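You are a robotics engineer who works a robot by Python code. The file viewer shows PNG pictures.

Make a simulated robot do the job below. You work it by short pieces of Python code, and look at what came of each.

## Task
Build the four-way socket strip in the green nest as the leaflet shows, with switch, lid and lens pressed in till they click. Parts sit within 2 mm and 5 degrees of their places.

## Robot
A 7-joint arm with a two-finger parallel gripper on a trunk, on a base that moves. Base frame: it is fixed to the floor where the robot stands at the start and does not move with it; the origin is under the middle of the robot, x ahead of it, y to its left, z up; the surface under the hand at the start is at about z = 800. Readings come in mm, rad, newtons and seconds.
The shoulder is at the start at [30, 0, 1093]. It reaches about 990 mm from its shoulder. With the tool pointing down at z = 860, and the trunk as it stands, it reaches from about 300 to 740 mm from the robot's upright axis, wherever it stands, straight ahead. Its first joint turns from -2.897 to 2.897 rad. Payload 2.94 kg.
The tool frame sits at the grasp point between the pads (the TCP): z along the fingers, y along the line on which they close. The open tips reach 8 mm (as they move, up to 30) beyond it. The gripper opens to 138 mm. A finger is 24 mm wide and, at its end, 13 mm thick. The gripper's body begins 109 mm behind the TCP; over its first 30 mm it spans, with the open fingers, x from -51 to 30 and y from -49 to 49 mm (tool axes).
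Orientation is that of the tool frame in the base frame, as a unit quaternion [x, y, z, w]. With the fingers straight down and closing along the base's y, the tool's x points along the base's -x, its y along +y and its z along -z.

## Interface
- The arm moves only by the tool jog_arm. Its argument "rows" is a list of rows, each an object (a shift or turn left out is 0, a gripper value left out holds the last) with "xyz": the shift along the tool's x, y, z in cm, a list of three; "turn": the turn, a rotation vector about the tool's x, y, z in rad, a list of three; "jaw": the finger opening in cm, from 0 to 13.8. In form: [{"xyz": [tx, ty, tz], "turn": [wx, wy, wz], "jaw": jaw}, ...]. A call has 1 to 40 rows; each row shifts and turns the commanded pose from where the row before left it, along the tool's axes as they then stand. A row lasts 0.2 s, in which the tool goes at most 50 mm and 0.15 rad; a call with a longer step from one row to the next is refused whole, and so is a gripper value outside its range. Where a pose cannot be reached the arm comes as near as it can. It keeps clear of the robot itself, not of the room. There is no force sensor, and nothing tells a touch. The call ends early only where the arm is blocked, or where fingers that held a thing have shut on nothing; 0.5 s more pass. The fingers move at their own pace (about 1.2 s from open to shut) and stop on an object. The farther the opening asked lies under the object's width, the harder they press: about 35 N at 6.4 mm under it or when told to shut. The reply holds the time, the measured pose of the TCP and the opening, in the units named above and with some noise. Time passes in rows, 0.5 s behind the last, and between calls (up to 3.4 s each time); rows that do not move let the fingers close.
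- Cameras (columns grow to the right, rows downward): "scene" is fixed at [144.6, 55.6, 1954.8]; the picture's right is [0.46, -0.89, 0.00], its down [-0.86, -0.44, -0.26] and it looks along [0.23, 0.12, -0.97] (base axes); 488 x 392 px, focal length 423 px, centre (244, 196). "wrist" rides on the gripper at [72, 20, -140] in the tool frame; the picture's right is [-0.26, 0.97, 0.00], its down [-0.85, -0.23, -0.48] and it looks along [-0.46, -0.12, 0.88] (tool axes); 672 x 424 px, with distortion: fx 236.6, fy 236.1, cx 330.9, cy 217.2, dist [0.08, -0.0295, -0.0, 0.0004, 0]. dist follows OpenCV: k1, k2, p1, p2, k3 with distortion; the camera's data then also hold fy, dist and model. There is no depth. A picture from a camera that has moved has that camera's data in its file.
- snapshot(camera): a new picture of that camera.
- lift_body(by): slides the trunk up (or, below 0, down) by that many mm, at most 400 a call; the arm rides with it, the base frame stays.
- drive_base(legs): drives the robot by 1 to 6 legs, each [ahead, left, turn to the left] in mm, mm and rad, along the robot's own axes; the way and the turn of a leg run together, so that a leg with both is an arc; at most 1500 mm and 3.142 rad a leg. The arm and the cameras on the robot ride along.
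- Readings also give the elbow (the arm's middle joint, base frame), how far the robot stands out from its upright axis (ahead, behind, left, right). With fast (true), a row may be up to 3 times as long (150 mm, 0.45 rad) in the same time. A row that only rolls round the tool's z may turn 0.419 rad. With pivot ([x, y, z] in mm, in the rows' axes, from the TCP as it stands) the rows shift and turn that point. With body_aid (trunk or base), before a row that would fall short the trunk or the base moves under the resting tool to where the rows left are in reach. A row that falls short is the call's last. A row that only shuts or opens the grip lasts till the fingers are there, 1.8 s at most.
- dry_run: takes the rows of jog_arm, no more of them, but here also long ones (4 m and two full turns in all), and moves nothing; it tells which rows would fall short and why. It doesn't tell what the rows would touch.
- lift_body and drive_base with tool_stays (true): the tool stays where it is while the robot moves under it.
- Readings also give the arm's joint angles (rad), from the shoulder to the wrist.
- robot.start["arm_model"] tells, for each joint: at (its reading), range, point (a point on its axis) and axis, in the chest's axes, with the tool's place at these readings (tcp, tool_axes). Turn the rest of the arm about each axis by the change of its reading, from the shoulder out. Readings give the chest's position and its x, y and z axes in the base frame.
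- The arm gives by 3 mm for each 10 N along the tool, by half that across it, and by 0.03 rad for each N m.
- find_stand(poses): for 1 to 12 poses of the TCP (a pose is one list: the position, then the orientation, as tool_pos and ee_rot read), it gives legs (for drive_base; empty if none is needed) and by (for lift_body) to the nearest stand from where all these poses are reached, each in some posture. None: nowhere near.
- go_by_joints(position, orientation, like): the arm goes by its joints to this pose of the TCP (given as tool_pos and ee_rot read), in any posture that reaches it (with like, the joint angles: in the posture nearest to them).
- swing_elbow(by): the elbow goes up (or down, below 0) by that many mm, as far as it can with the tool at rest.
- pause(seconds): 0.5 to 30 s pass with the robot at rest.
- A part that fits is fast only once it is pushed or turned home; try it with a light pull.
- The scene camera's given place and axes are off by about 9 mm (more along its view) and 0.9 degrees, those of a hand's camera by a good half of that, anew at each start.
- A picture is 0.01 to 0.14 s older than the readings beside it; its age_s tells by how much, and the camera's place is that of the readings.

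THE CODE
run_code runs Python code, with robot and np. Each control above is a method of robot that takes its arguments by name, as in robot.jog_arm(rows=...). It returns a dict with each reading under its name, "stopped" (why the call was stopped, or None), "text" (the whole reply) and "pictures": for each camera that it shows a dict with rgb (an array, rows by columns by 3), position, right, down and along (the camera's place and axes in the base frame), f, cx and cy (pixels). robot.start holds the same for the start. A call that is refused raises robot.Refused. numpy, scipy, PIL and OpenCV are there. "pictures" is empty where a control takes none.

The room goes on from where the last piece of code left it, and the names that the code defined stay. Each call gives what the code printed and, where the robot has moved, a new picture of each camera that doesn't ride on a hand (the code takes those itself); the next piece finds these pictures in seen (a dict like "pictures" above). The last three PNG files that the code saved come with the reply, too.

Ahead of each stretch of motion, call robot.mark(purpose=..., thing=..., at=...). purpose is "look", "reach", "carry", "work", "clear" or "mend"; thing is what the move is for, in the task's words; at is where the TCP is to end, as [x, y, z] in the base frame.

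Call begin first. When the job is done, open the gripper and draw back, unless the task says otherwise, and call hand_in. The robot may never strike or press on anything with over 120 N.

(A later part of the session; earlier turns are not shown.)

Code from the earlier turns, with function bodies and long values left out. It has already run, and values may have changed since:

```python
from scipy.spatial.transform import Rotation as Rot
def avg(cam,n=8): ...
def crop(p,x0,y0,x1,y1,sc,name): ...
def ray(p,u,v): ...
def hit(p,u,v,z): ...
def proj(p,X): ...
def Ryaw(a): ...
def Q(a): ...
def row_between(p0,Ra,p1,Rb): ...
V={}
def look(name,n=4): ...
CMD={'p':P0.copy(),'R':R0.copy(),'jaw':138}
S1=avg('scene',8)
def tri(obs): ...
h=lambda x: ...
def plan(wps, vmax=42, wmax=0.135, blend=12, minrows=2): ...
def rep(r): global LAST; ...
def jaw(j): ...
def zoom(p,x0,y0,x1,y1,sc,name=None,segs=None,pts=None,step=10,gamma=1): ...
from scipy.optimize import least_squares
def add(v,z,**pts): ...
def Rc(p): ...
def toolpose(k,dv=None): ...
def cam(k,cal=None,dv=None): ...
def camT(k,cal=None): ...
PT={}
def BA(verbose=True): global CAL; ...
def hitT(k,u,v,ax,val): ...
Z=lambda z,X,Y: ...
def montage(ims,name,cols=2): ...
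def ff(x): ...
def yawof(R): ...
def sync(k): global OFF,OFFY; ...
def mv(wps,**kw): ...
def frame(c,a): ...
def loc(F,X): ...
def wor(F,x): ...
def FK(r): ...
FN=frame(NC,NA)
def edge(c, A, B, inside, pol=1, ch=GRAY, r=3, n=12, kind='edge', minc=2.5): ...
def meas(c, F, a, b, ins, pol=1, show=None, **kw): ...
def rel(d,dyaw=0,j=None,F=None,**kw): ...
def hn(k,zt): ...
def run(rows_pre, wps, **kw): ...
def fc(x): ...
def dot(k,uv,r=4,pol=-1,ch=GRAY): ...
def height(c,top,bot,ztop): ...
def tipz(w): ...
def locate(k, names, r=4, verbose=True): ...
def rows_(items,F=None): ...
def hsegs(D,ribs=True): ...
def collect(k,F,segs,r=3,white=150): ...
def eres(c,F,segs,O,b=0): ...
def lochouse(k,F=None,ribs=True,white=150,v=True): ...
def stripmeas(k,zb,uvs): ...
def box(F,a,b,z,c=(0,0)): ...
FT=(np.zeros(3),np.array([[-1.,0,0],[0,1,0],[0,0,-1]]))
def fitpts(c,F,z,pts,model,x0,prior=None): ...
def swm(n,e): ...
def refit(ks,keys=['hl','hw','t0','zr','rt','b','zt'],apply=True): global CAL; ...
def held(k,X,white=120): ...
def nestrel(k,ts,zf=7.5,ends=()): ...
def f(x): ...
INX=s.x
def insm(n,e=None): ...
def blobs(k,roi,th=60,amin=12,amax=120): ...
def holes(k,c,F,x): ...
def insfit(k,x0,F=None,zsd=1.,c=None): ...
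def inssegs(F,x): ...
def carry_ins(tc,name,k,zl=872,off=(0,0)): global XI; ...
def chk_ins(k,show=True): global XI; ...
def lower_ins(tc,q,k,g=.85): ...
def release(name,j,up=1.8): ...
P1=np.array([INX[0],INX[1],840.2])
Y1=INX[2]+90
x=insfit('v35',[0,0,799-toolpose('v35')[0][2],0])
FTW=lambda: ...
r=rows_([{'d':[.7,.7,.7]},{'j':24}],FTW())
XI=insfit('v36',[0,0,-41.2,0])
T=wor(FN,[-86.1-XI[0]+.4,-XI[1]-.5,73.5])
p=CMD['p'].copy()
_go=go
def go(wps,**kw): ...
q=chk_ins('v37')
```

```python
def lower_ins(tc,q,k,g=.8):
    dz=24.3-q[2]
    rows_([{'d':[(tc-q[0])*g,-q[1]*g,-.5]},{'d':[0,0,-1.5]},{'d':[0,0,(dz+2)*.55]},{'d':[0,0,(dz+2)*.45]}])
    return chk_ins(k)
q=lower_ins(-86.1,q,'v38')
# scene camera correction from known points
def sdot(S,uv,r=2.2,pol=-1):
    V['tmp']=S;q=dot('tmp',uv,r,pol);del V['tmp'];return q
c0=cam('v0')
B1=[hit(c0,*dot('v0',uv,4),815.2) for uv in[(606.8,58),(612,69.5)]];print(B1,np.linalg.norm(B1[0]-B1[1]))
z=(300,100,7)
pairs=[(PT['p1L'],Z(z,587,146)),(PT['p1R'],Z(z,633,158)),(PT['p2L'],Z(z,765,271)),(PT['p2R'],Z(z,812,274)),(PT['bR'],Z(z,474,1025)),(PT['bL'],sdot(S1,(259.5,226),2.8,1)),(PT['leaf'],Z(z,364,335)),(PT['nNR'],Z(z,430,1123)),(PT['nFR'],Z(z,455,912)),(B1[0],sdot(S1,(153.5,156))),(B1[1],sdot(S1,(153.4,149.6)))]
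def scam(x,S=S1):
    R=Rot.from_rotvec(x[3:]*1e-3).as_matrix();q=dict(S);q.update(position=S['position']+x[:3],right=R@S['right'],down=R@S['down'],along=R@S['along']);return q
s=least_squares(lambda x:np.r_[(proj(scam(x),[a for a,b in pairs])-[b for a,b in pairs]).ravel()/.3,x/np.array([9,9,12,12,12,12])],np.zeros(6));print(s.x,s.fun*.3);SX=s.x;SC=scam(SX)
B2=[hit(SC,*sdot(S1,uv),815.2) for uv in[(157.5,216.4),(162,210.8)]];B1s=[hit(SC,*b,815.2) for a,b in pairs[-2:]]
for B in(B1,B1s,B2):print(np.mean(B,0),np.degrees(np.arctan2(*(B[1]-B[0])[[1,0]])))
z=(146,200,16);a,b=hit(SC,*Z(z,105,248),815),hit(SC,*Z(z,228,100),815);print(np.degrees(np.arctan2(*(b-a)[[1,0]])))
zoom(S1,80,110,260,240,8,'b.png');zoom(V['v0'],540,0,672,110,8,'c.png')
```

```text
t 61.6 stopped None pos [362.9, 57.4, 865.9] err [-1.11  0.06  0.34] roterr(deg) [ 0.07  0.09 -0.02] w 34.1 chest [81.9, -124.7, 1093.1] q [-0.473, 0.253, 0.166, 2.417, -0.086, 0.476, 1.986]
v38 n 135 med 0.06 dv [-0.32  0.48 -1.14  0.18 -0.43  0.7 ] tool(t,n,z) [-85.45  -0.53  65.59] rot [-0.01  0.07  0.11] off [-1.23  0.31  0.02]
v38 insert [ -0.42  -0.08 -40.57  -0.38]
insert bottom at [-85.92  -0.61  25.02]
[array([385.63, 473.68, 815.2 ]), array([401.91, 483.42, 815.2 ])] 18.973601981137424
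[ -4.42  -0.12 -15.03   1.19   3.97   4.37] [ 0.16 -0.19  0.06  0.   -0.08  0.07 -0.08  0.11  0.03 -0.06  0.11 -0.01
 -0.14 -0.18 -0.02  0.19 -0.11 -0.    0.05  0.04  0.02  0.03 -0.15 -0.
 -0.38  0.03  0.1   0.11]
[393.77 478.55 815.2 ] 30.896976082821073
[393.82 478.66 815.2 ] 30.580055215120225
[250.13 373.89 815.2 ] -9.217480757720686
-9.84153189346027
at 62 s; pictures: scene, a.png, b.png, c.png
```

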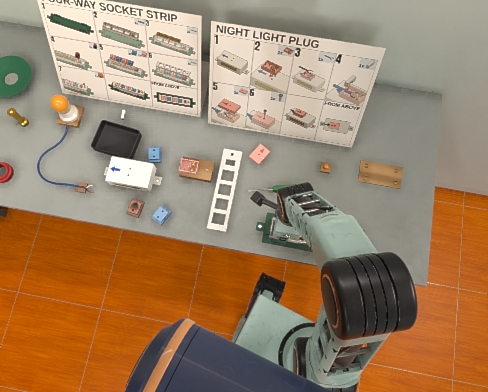

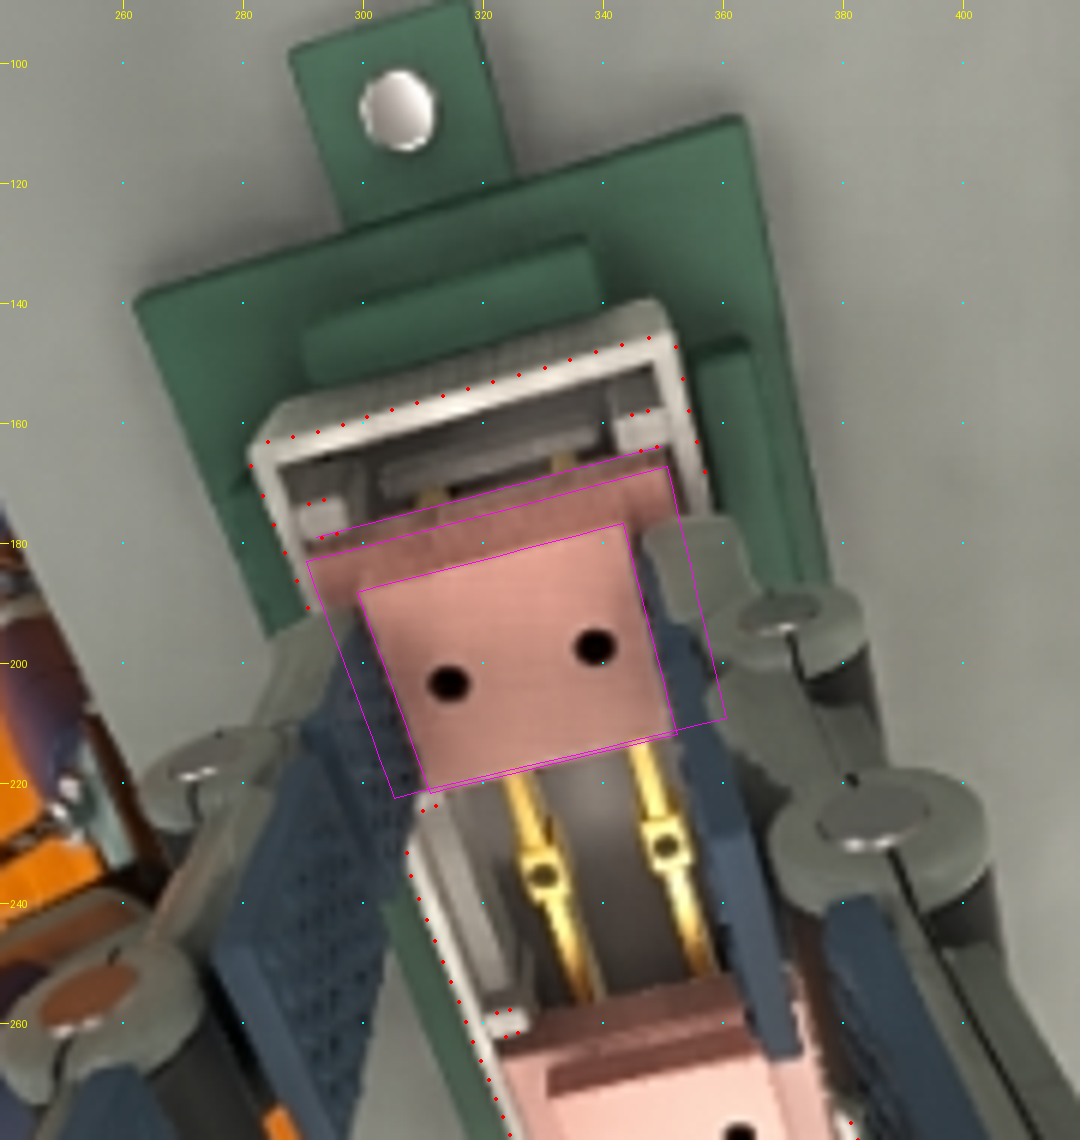

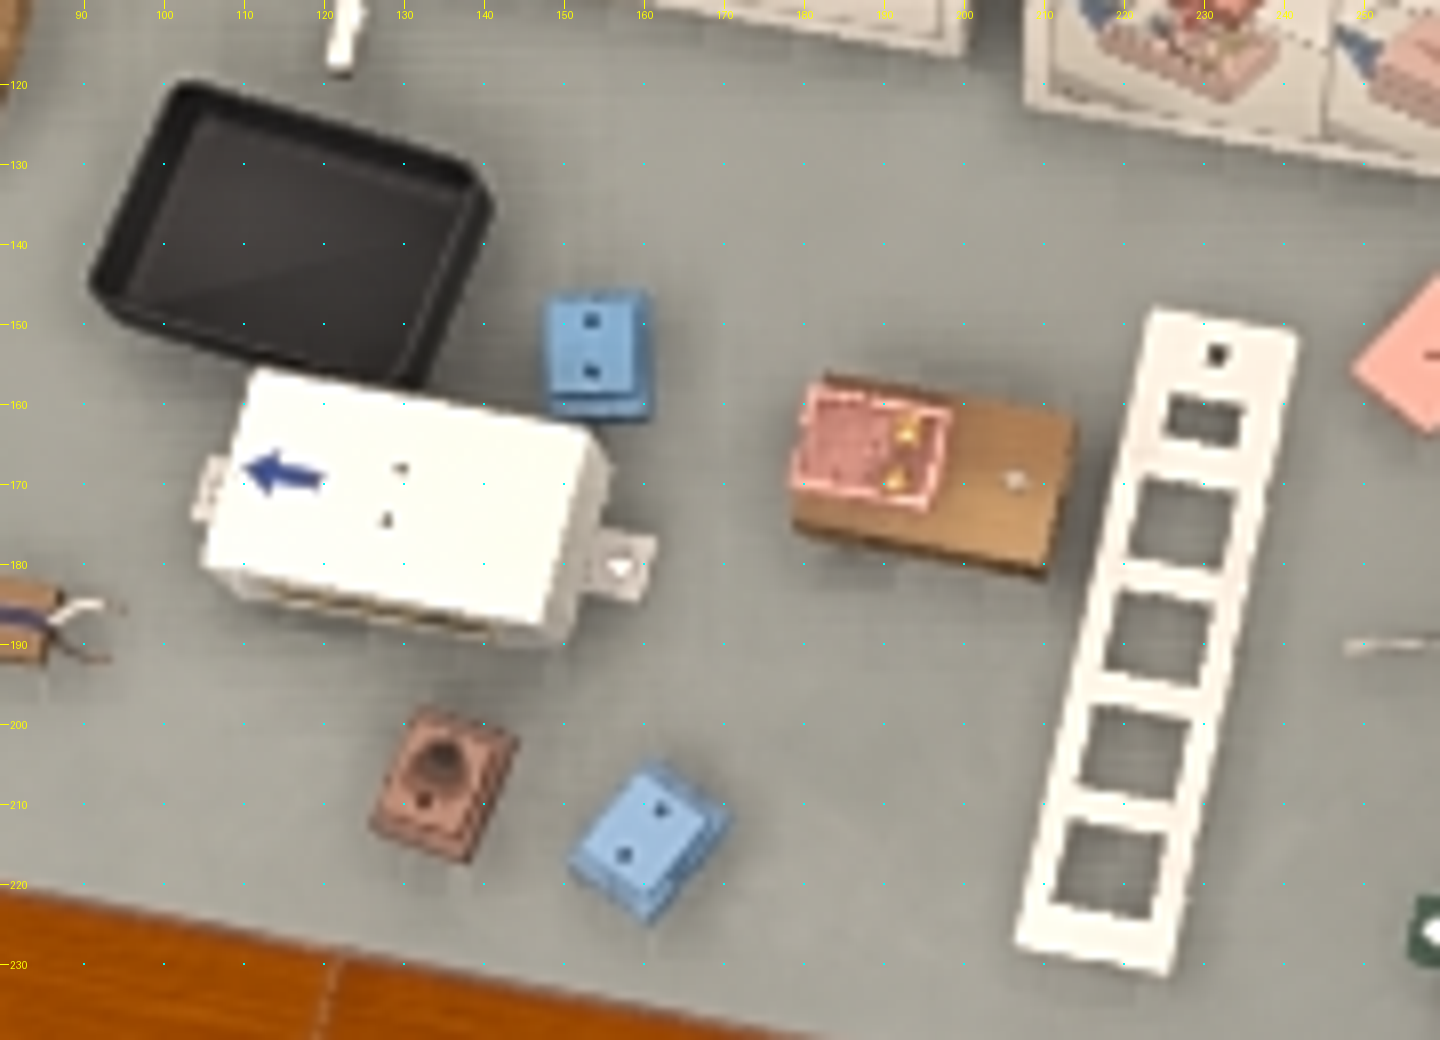

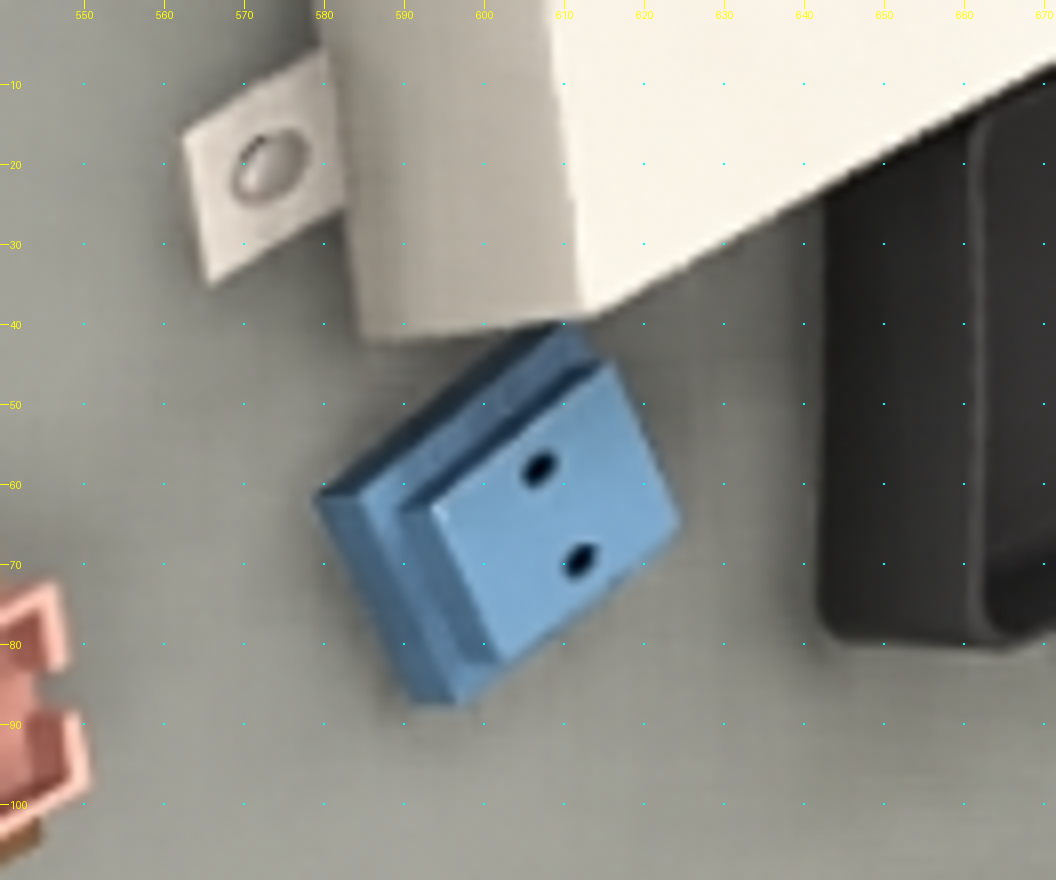

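```python
FB1=frame([393.8,478.6,800],30.8)
X,e=tri([(c0,*Z((540,0,8),595,318)),(SC,*Z((80,110,8),587,430))]);print('block corner',loc(FB1,X),e,'far',loc(FB1,hit(SC,*Z((80,110,8),254,366),X[2])),'foot',loc(FB1,hit(c0,*Z((540,0,8),362,342),799)),'tray',loc(FB1,hit(c0,*Z((540,0,8),822,625),799)),loc(FB1,hit(c0,*Z((540,0,8),822,200),799)))
release('second pink socket insert',42,1.0)
look('v39');lochouse('v39',white=120);insfit('v39',[-86.1,0,25.3,0],FN,.3)
Pb=np.array([250.1,373.9,840.3]);Yb=-9.6
robot.mark(purpose='reach',thing='first blue socket insert',at=[float(v) for v in Pb])
p=CMD['p'].copy();T=Pb+[0.5,-.3,1.3]
go([([p[0],p[1],892],None,42),([T[0],T[1],880],Yb,58),(T,Yb,58)],vmax=42,blend=8)
look('v40');sync('v40');x=insfit('v40',[0,0,799-toolpose('v40')[0][2],0])
zoom(camT('v40'),265,145,395,255,8,'a.png',segs=inssegs(FT,x));zoom(V['v40'],0,0,672,424,2.3,'b.png',step=40)
```

```text
block corner [  3.29 -39.39  39.44] [0.26 0.11] far [-111.56   -9.34   39.44] foot [  3.18 -40.18  -1.  ] tray [-39.76  62.88  -1.  ] [-63.43  -4.4   -1.  ]
t 62.2 stopped None pos [362.9, 57.3, 865.8] err [-1.11 -0.04 -0.76] roterr(deg) [ 0.07  0.09 -0.02] w 42.0 chest [82.0, -124.9, 1093.0] q [-0.473, 0.253, 0.164, 2.417, -0.086, 0.476, 1.988]
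v39 n 152 med 0.06 dv [-0.17  0.24 -1.27  5.35 -0.06 -0.55] tool(t,n,z) [-85.03  -0.46  65.38] rot [ 0.04  0.34 -0.  ] off [-0.81  0.38 -1.18]
v39 insert [-85.92  -0.42  25.27  -0.07]
t 65.1 stopped None pos [251.5, 373.2, 842.2] err [ 0.9 -0.4  0.6] roterr(deg) [0.   0.   0.11] w 57.8 chest [82.0, -124.9, 1093.1] q [-1.478, 0.709, -0.244, 1.702, 0.227, 0.761, 2.861]
v40 tool [252.09 374.98 841.19] yaw -9.39 off [ 1.49  1.38 -0.41] rot off [-0.1  -0.05  0.21]
v40 insert [  0.77  -2.76 -42.39   0.52]
at 65 s; pictures: scene, a.png, b.png
```

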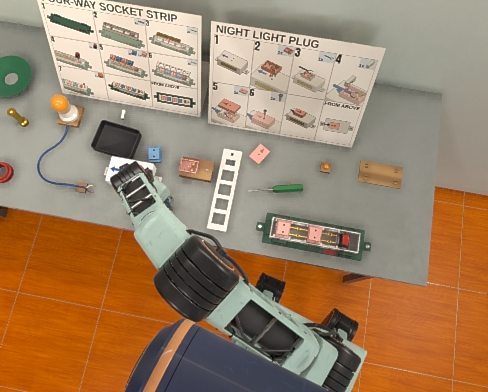

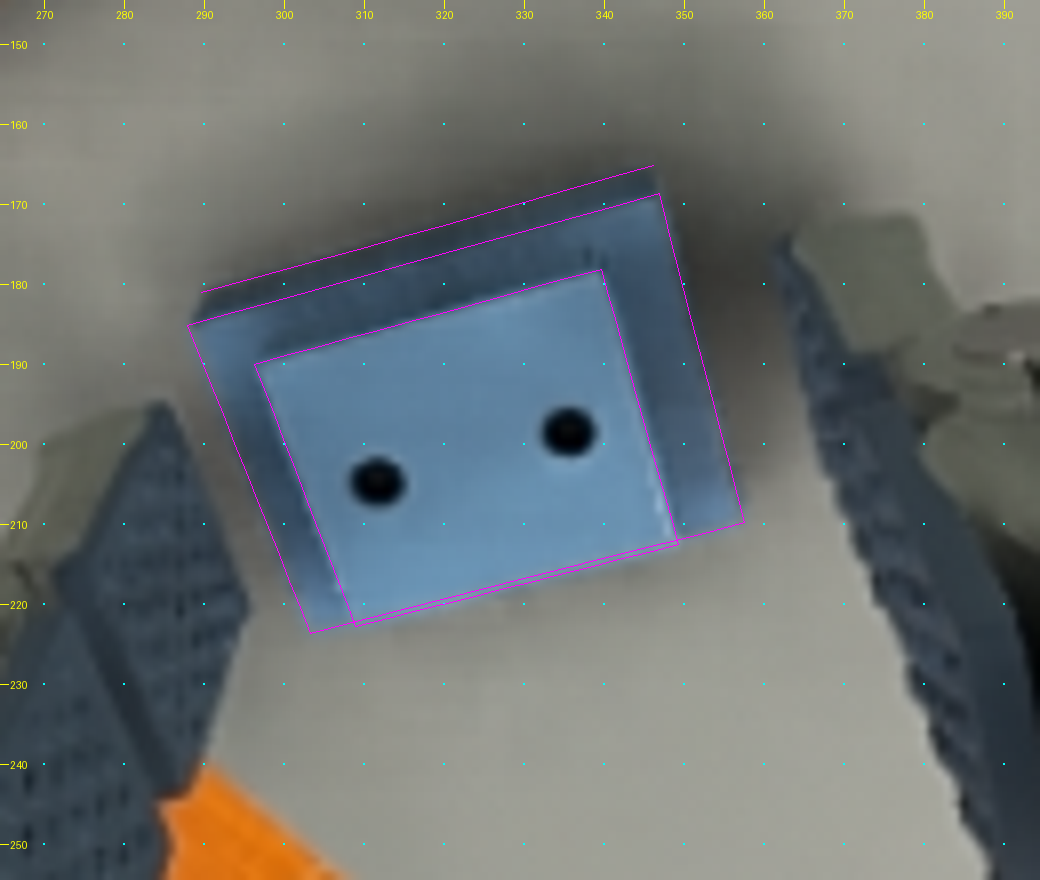

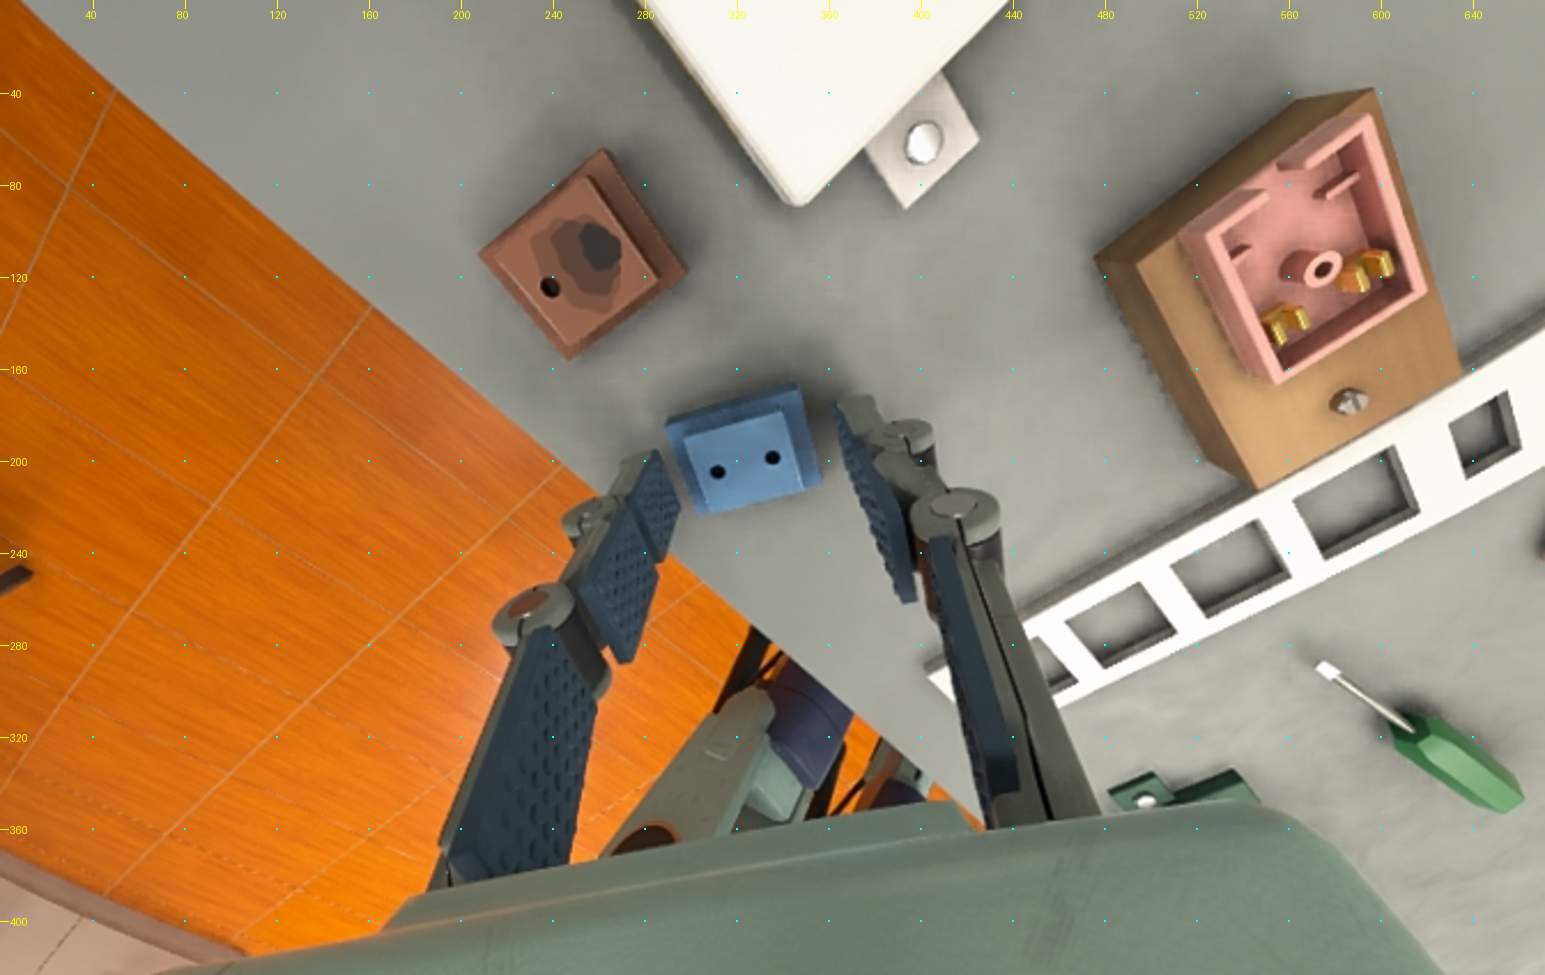

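```python
r=rows_([{'d':[.7,-2.5,-1.1],'r':[0,0,.4]},{'j':24}],FTW());assert 31.5<r['gripper_width']<35.5
look('v41');XI=insfit('v41',[0,0,-41.2,0])
T=wor(FN,[39.9-XI[0]-.3,-XI[1]-.5,74])
robot.mark(purpose='carry',thing='first blue socket insert',at=[float(T[0]),float(T[1]),866.])
p=CMD['p'].copy()
go([([p[0],p[1],885],None,None),([T[0],T[1],905],16.85,None),(T,16.85,None)],vmax=40,blend=8)
q=chk_ins('v42')
```

```text
t 66.0 stopped None pos [251.0, 372.8, 841.0] err [ 2.98 -0.53  0.5 ] roterr(deg) [ 0.    0.   -0.29] w 34.0 chest [80.2, -125.2, 1093.4] q [-1.503, 0.712, -0.272, 1.703, 0.253, 0.763, 2.843]
v41 insert [  0.3    0.08 -40.77  -0.01]
t 69.7 stopped None pos [400.5, -59.2, 874.0] err [0.8  1.71 0.  ] roterr(deg) [ 0.02 -0.16 -0.43] w 34.0 chest [80.3, -125.1, 1093.3] q [-0.726, 0.223, -0.531, 2.466, 0.234, 0.49, 1.281]
v42 n 94 med 0.09 dv [-0.05 -0.72  0.14 -0.04 -0.07 -0.29] tool(t,n,z) [37.69 -0.01 72.94] rot [ 0.17 -0.13 -0.13] off [-1.61  0.58 -1.06]
v42 insert [  0.31   0.04 -40.8   -0.31]
insert bottom at [38.1   0.15 32.14]
at 70 s; pictures: scene, a.png
```

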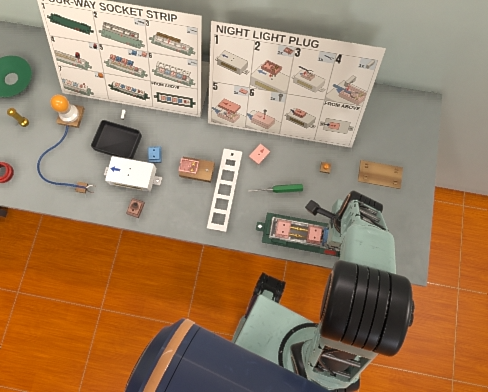

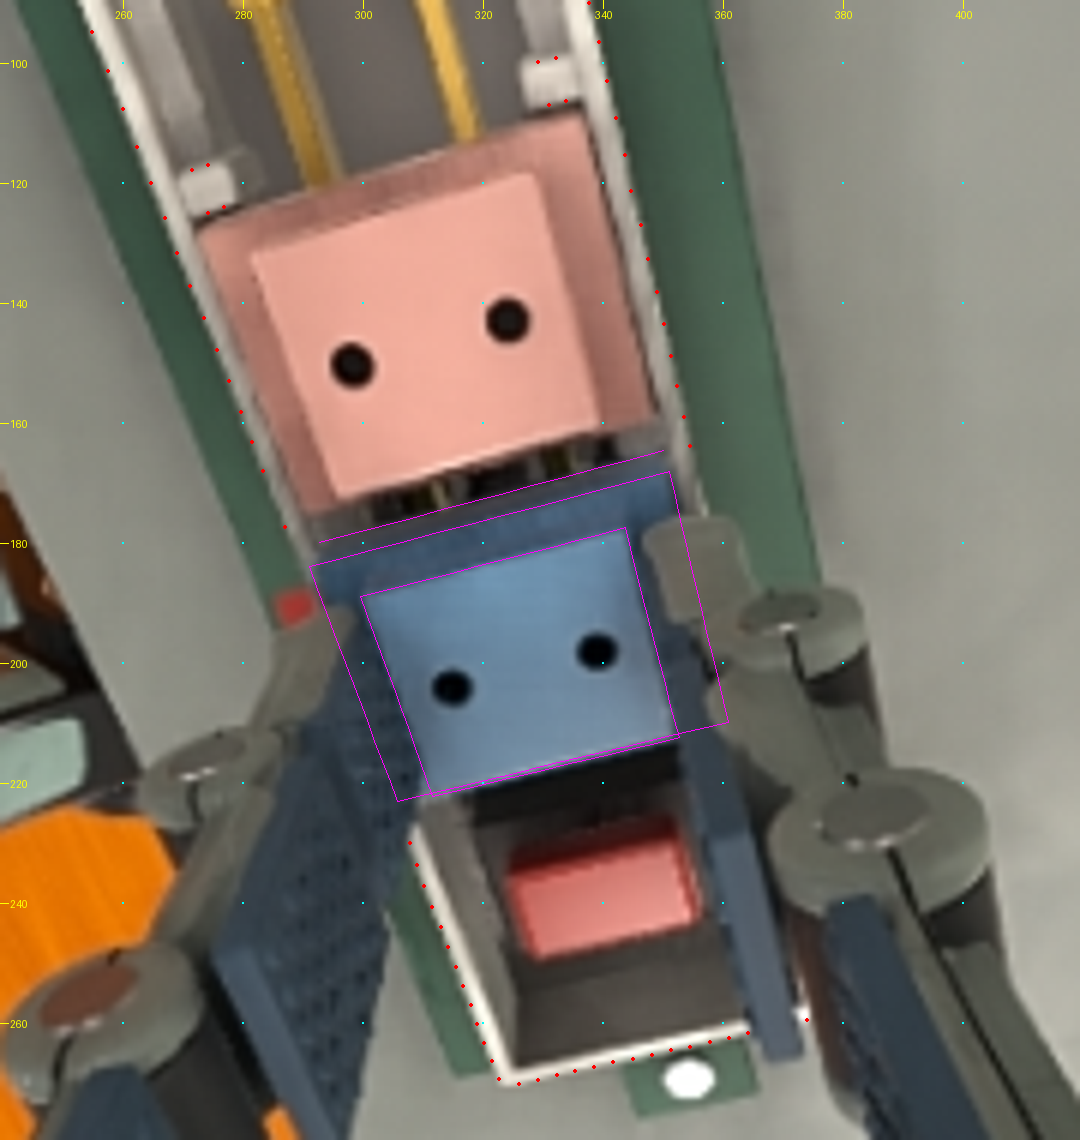

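```python
q=lower_ins(39.9,q,'v43',g=.95)
# finger outline, for the tight grasp beside the white block
z=(265,145,8)
for nm,XY,x in [('tip outer',(915,213),11.6),('pad top outer',(945,330),11.6)]:print(nm,hitT('v40',*Z(z,*XY),0,x),'half opening 28.9')
z=(240,90,6)
for nm,XY,x in [('tip outer',(738,520),11.6),('hinge1 outer',(863,622),11.6),('hinge1 centre',(782,610),12.6),('hinge2 outer',(992,838),11.6),('hinge1 outer L',(128,790),11.6)]:print(nm,hitT('v42',*Z(z,*XY),0,x),'half opening 17')
```

```text
t 70.7 stopped None pos [400.3, -60.7, 866.7] err [0.24 1.89 0.54] roterr(deg) [ 0.02 -0.16 -0.43] w 34.0 chest [79.9, -125.3, 1093.4] q [-0.703, 0.244, -0.515, 2.468, 0.262, 0.471, 1.248]
v43 n 93 med 0.10 dv [ 0.7  -0.01 -0.59 -0.37 -0.47  0.28] tool(t,n,z) [39.25 -0.51 66.64] rot [ 0.16 -0.09 -0.08] off [-1.76  0.22  0.48]
v43 insert [  0.32   0.04 -40.82  -0.32]
insert bottom at [39.63 -0.36 25.81]
tip outer [11.6  41.72 25.91] half opening 28.9
pad top outer [11.6  39.16 -1.04] half opening 28.9
tip outer [11.6  29.79 24.61] half opening 17
hinge1 outer [ 11.6   37.5  -11.66] half opening 17
hinge1 centre [12.6  30.66 -6.43] half opening 17
hinge2 outer [ 11.6   38.62 -51.75] half opening 17
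hinge1 outer L [ 11.6  -39.16  -7.68] half opening 17
at 71 s; pictures: scene, a.png
```

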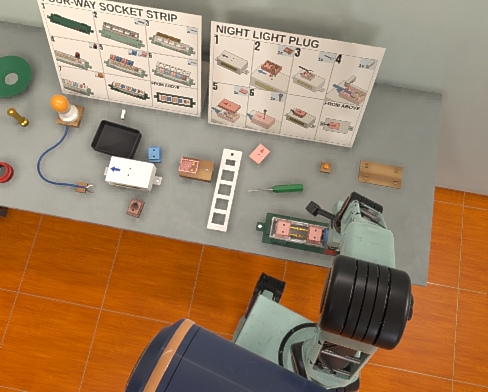

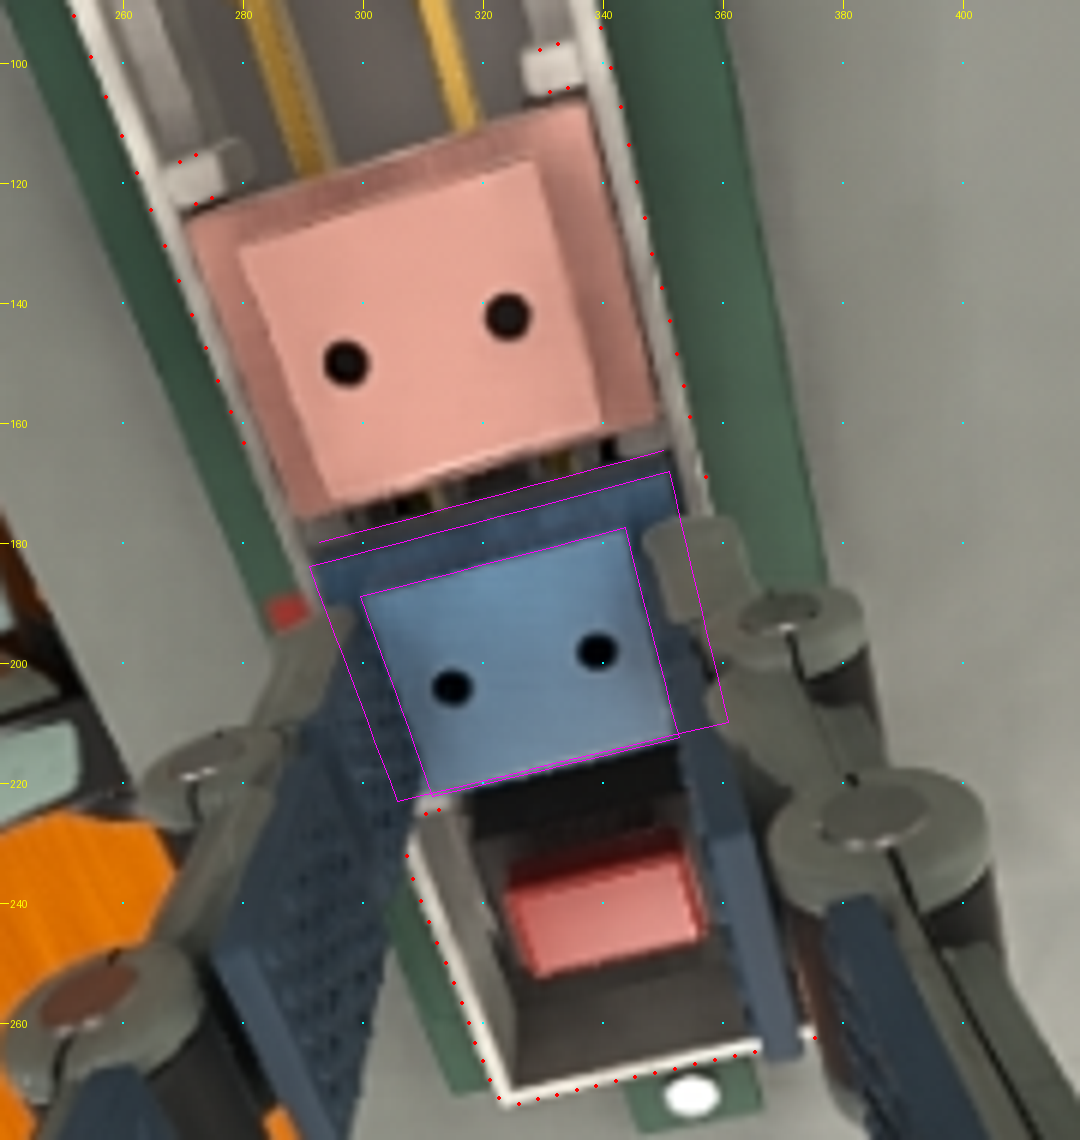

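```python
release('first blue socket insert',42,0.6)
look('v44');lochouse('v44',white=120);insfit('v44',[39.9,0,25.3,0],FN,.3);insfit('v44',[-2.1,0,25.3,0],FN,.3)
T=wor(FB1,[12,2,72])
robot.mark(purpose='reach',thing='second blue socket insert',at=[float(T[0]),float(T[1]),841.])
p=CMD['p'].copy()
go([([p[0],p[1],900],None,42),([T[0],T[1],902],30.8,42),(T,30.8,42)],vmax=42,blend=8)
look('v45');sync('v45');x=insfit('v45',[-12,-2,799-toolpose('v45')[0][2],0])
zoom(camT('v45'),215,95,395,245,7,'a.png',segs=inssegs(FT,x));zoom(V['v45'],0,0,672,424,2.3,'b.png',step=40)
```

```text
t 71.4 stopped None pos [399.4, -61.7, 865.4] err [-0.66  0.89 -1.36] roterr(deg) [-0.02  0.16 -0.34] w 42.2 chest [80.2, -125.2, 1093.2] q [-0.703, 0.25, -0.513, 2.468, 0.265, 0.471, 1.246]
v44 n 107 med 0.06 dv [ 0.18  0.44 -0.11  1.06 -0.11 -0.81] tool(t,n,z) [39.01 -0.33 65.12] rot [-0.1  -0.17 -0.06] off [-2.    0.39 -1.64]
v44 insert [39.8  -0.41 25.23 -0.56]
v44 insert [-1.85  0.17 25.18 -0.06]
t 75.4 stopped None pos [402.0, 470.2, 872.0] err [0.34 0.88 0.  ] roterr(deg) [-0.06 -0.1   0.12] w 42.2 chest [80.3, -125.1, 1093.3] q [-1.232, 1.049, -0.258, 0.934, 0.239, 1.185, 2.042]
v45 tool [401.18 471.3  871.59] yaw 30.95 off [-0.48  1.98 -0.41] rot off [-0.05 -0.08  0.15]
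v45 insert [-11.02  -2.87 -72.5   -0.4 ]
at 75 s; pictures: scene, a.png, b.png
```

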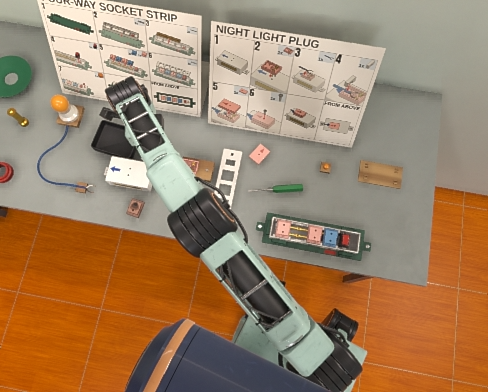

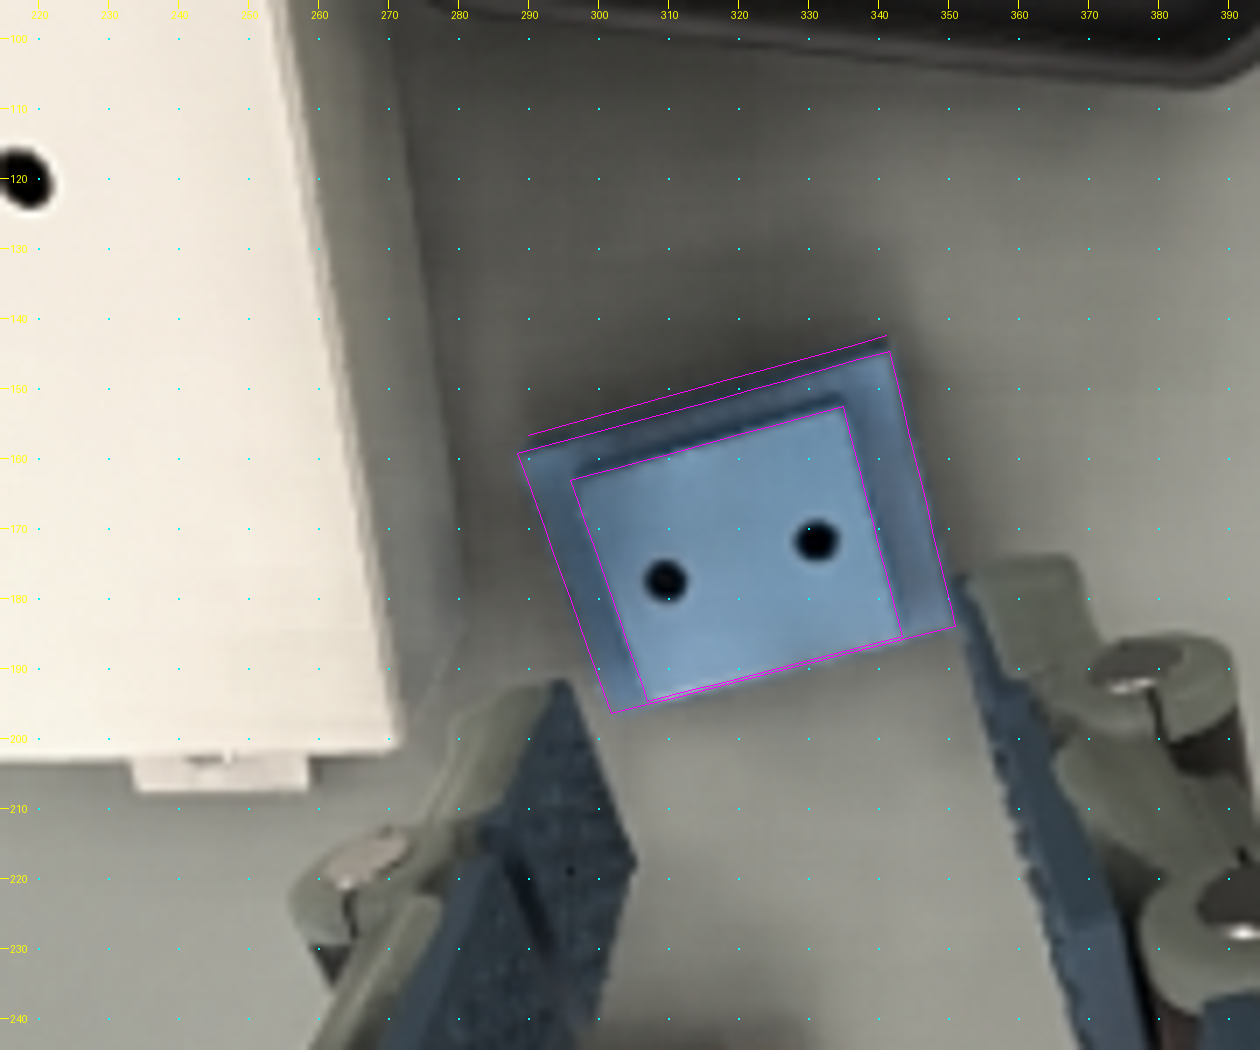

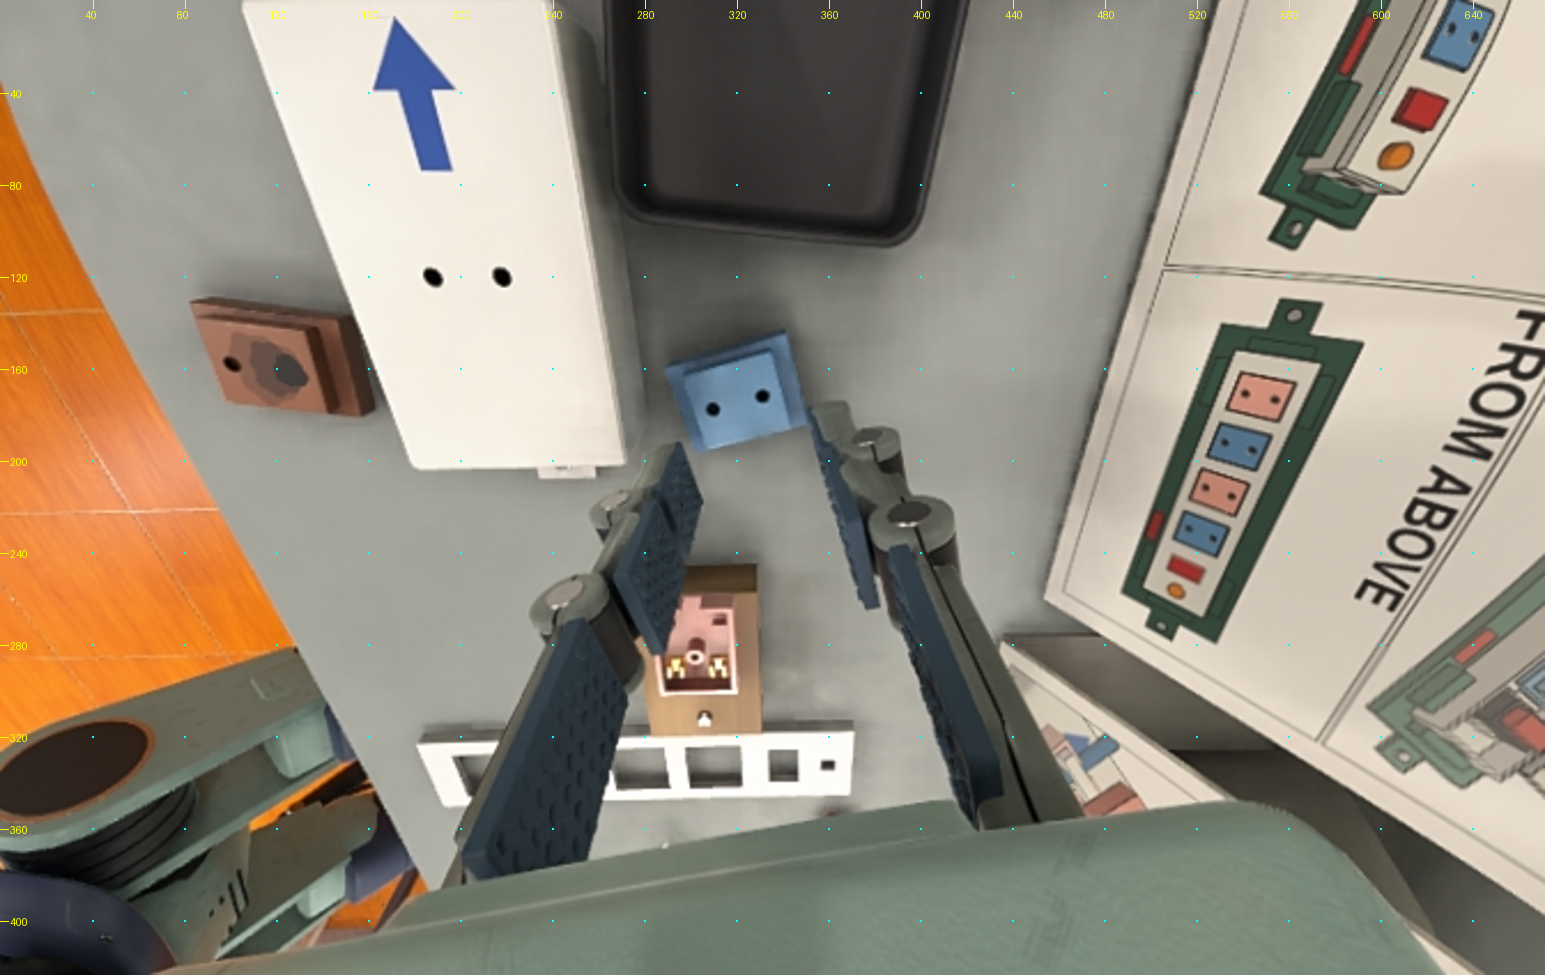

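```python
print(loc(FT,hitT('v45',*Z((215,95,7),403,748),2,871.6-839.4)))
rel([1.2,-0.7,-30.6],-0.3,F=FTW(),vmax=12)
look('v46');sync('v46');x=insfit('v46',[-12,-2,799-toolpose('v46')[0][2],0])
zoom(camT('v46'),215,110,395,260,7,'a.png',segs=inssegs(FT,x))
```

```text
[ -7.72 -42.44 -32.2 ]
t 76.7 stopped None pos [402.8, 469.2, 841.7] err [1.12 1.27 0.3 ] roterr(deg) [-0.16 -0.04 -0.25] w 42.2 chest [80.2, -125.1, 1093.3] q [-1.229, 1.086, -0.253, 0.951, 0.244, 1.131, 2.044]
v46 tool [403.64 468.74 840.13] yaw 30.43 off [ 1.96  0.81 -1.27] rot off [-0.08 -0.09 -0.07]
v46 insert [-13.36  -3.67 -41.33   0.17]
at 77 s; pictures: scene, a.png
```

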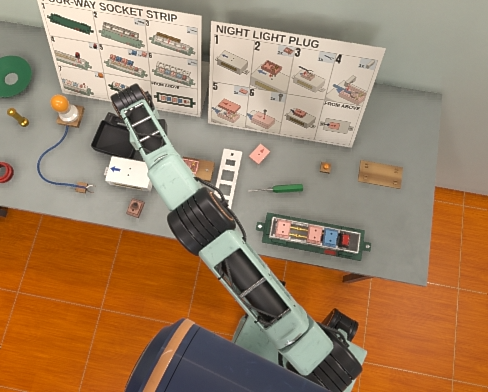

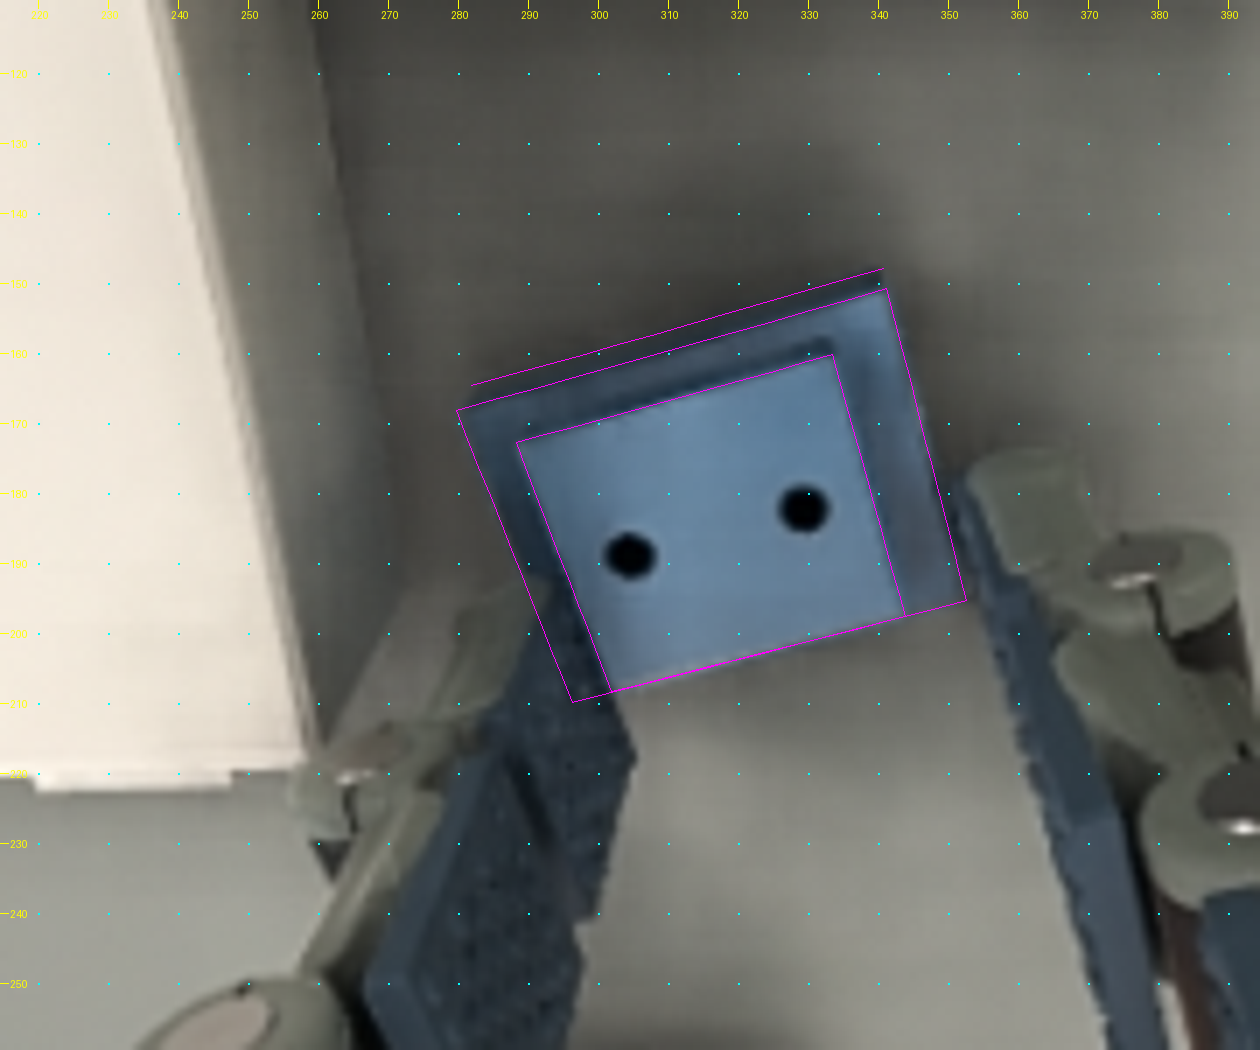

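```python
r=rows_([{'d':[-4,-.3,0]},{'j':24}],FTW());assert 31.5<r['gripper_width']<35.5
look('v47');XI=insfit('v47',[-9.5,0,-41.3,0])
assert abs(XI[1])<1.2 and abs(XI[3])<2.5
T=wor(FN,[-44.1-XI[0]+1.3,-XI[1]-.5,75])
robot.mark(purpose='carry',thing='second blue socket insert',at=[float(T[0]),float(T[1]),866.])
p=CMD['p'].copy()
go([([p[0],p[1],915],None,None),([T[0],T[1],910],16.85-XI[3],None),(T,16.85-XI[3],None)],vmax=40,blend=8)
q=chk_ins('v48')
```

```text
t 77.6 stopped None pos [399.2, 471.3, 841.0] err [-0.19  0.08 -0.4 ] roterr(deg) [-0.16 -0.04 -0.25] w 34.0 chest [80.2, -125.2, 1093.3] q [-1.234, 1.091, -0.253, 0.941, 0.244, 1.136, 2.051]
v47 insert [ -9.12  -0.03 -40.81  -0.19]
t 81.6 stopped None pos [379.2, 8.2, 875.9] err [ 0.33 -0.83  0.9 ] roterr(deg) [-0.12  0.23  0.11] w 34.0 chest [80.2, -125.2, 1093.3] q [-0.901, 0.22, -0.457, 2.447, 0.192, 0.508, 1.553]
v48 n 131 med 0.07 dv [ 1.61  0.47 -0.52  1.15  0.34  0.33] tool(t,n,z) [-34.26   0.12  75.02] rot [-0.15 -0.16  0.57] off [-0.58  0.59  0.02]
v48 insert [ -9.14  -0.02 -40.73   0.05]
insert bottom at [-43.28  -0.09  34.26]
at 82 s; pictures: scene, a.png
```

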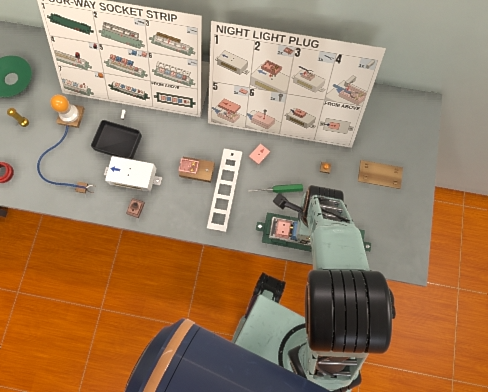

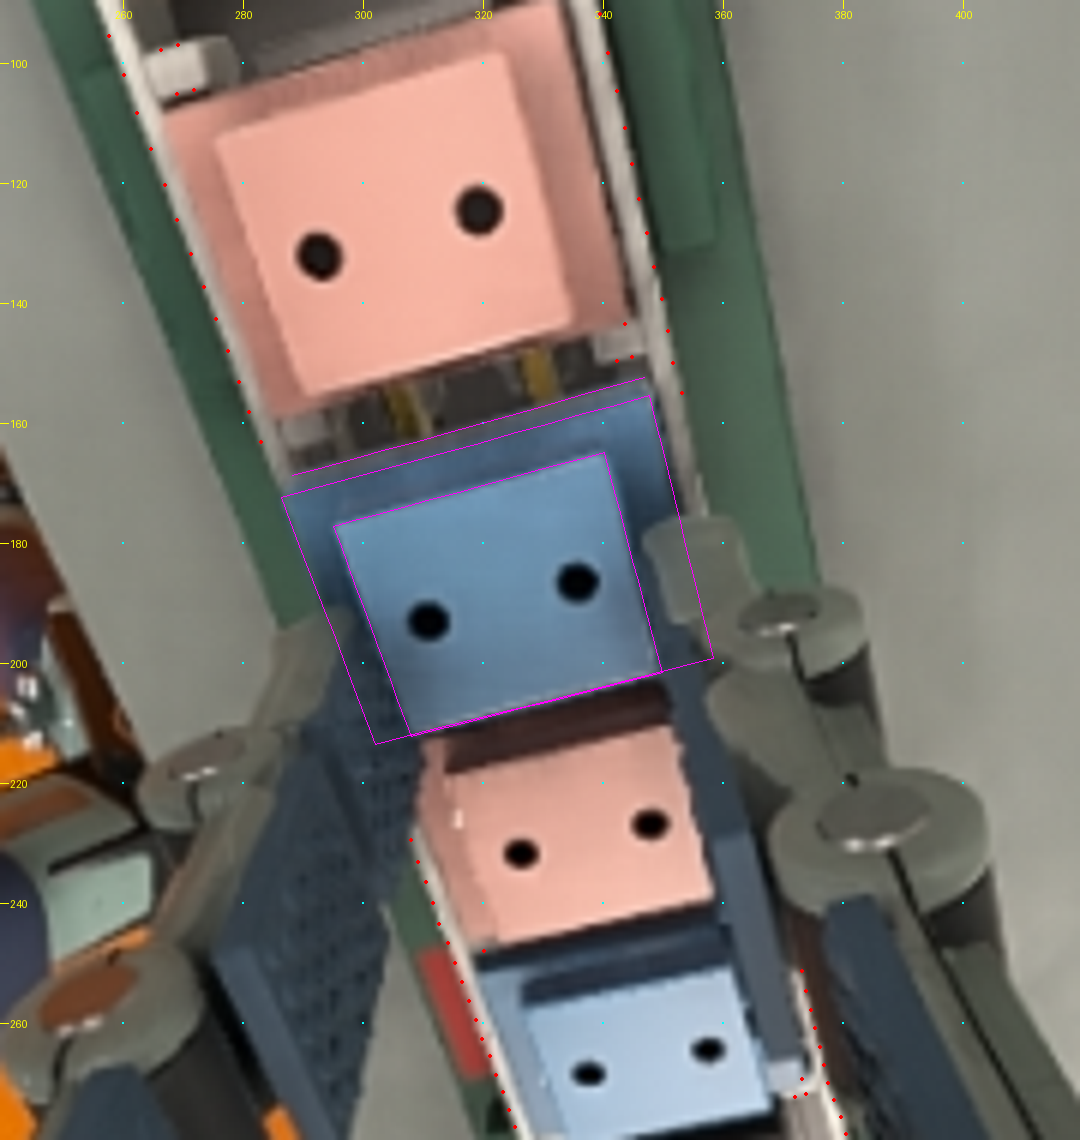

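```python
q=lower_ins(-44.1,q,'v49',g=.9)
zoom(V['v0'],372,10,482,180,7,'a.png');zoom(V['v40'],392,115,672,320,5.4,'b.png');montage([zoom(V['v45'],172,300,382,360,7),zoom(V['v1'],490,0,580,122,5),zoom(V['v45'],535,0,672,115,5)],'c.png',1)
```

```text
t 82.6 stopped None pos [379.1, 10.3, 867.3] err [0.36 0.54 2.26] roterr(deg) [-0.12  0.23  0.11] w 34.0 chest [80.2, -125.1, 1093.4] q [-0.883, 0.25, -0.438, 2.452, 0.225, 0.476, 1.524]
v49 n 131 med 0.07 dv [ 0.61 -0.    0.41 -0.17  0.32 -0.38] tool(t,n,z) [-35.3    0.21  65.85] rot [-0.26 -0.21  0.62] off [-0.89  0.59  0.81]
v49 insert [ -9.16  -0.   -40.67  -0.01]
insert bottom at [-44.31  -0.08  25.15]
at 83 s; pictures: scene, a.png, b.png, c.png
```

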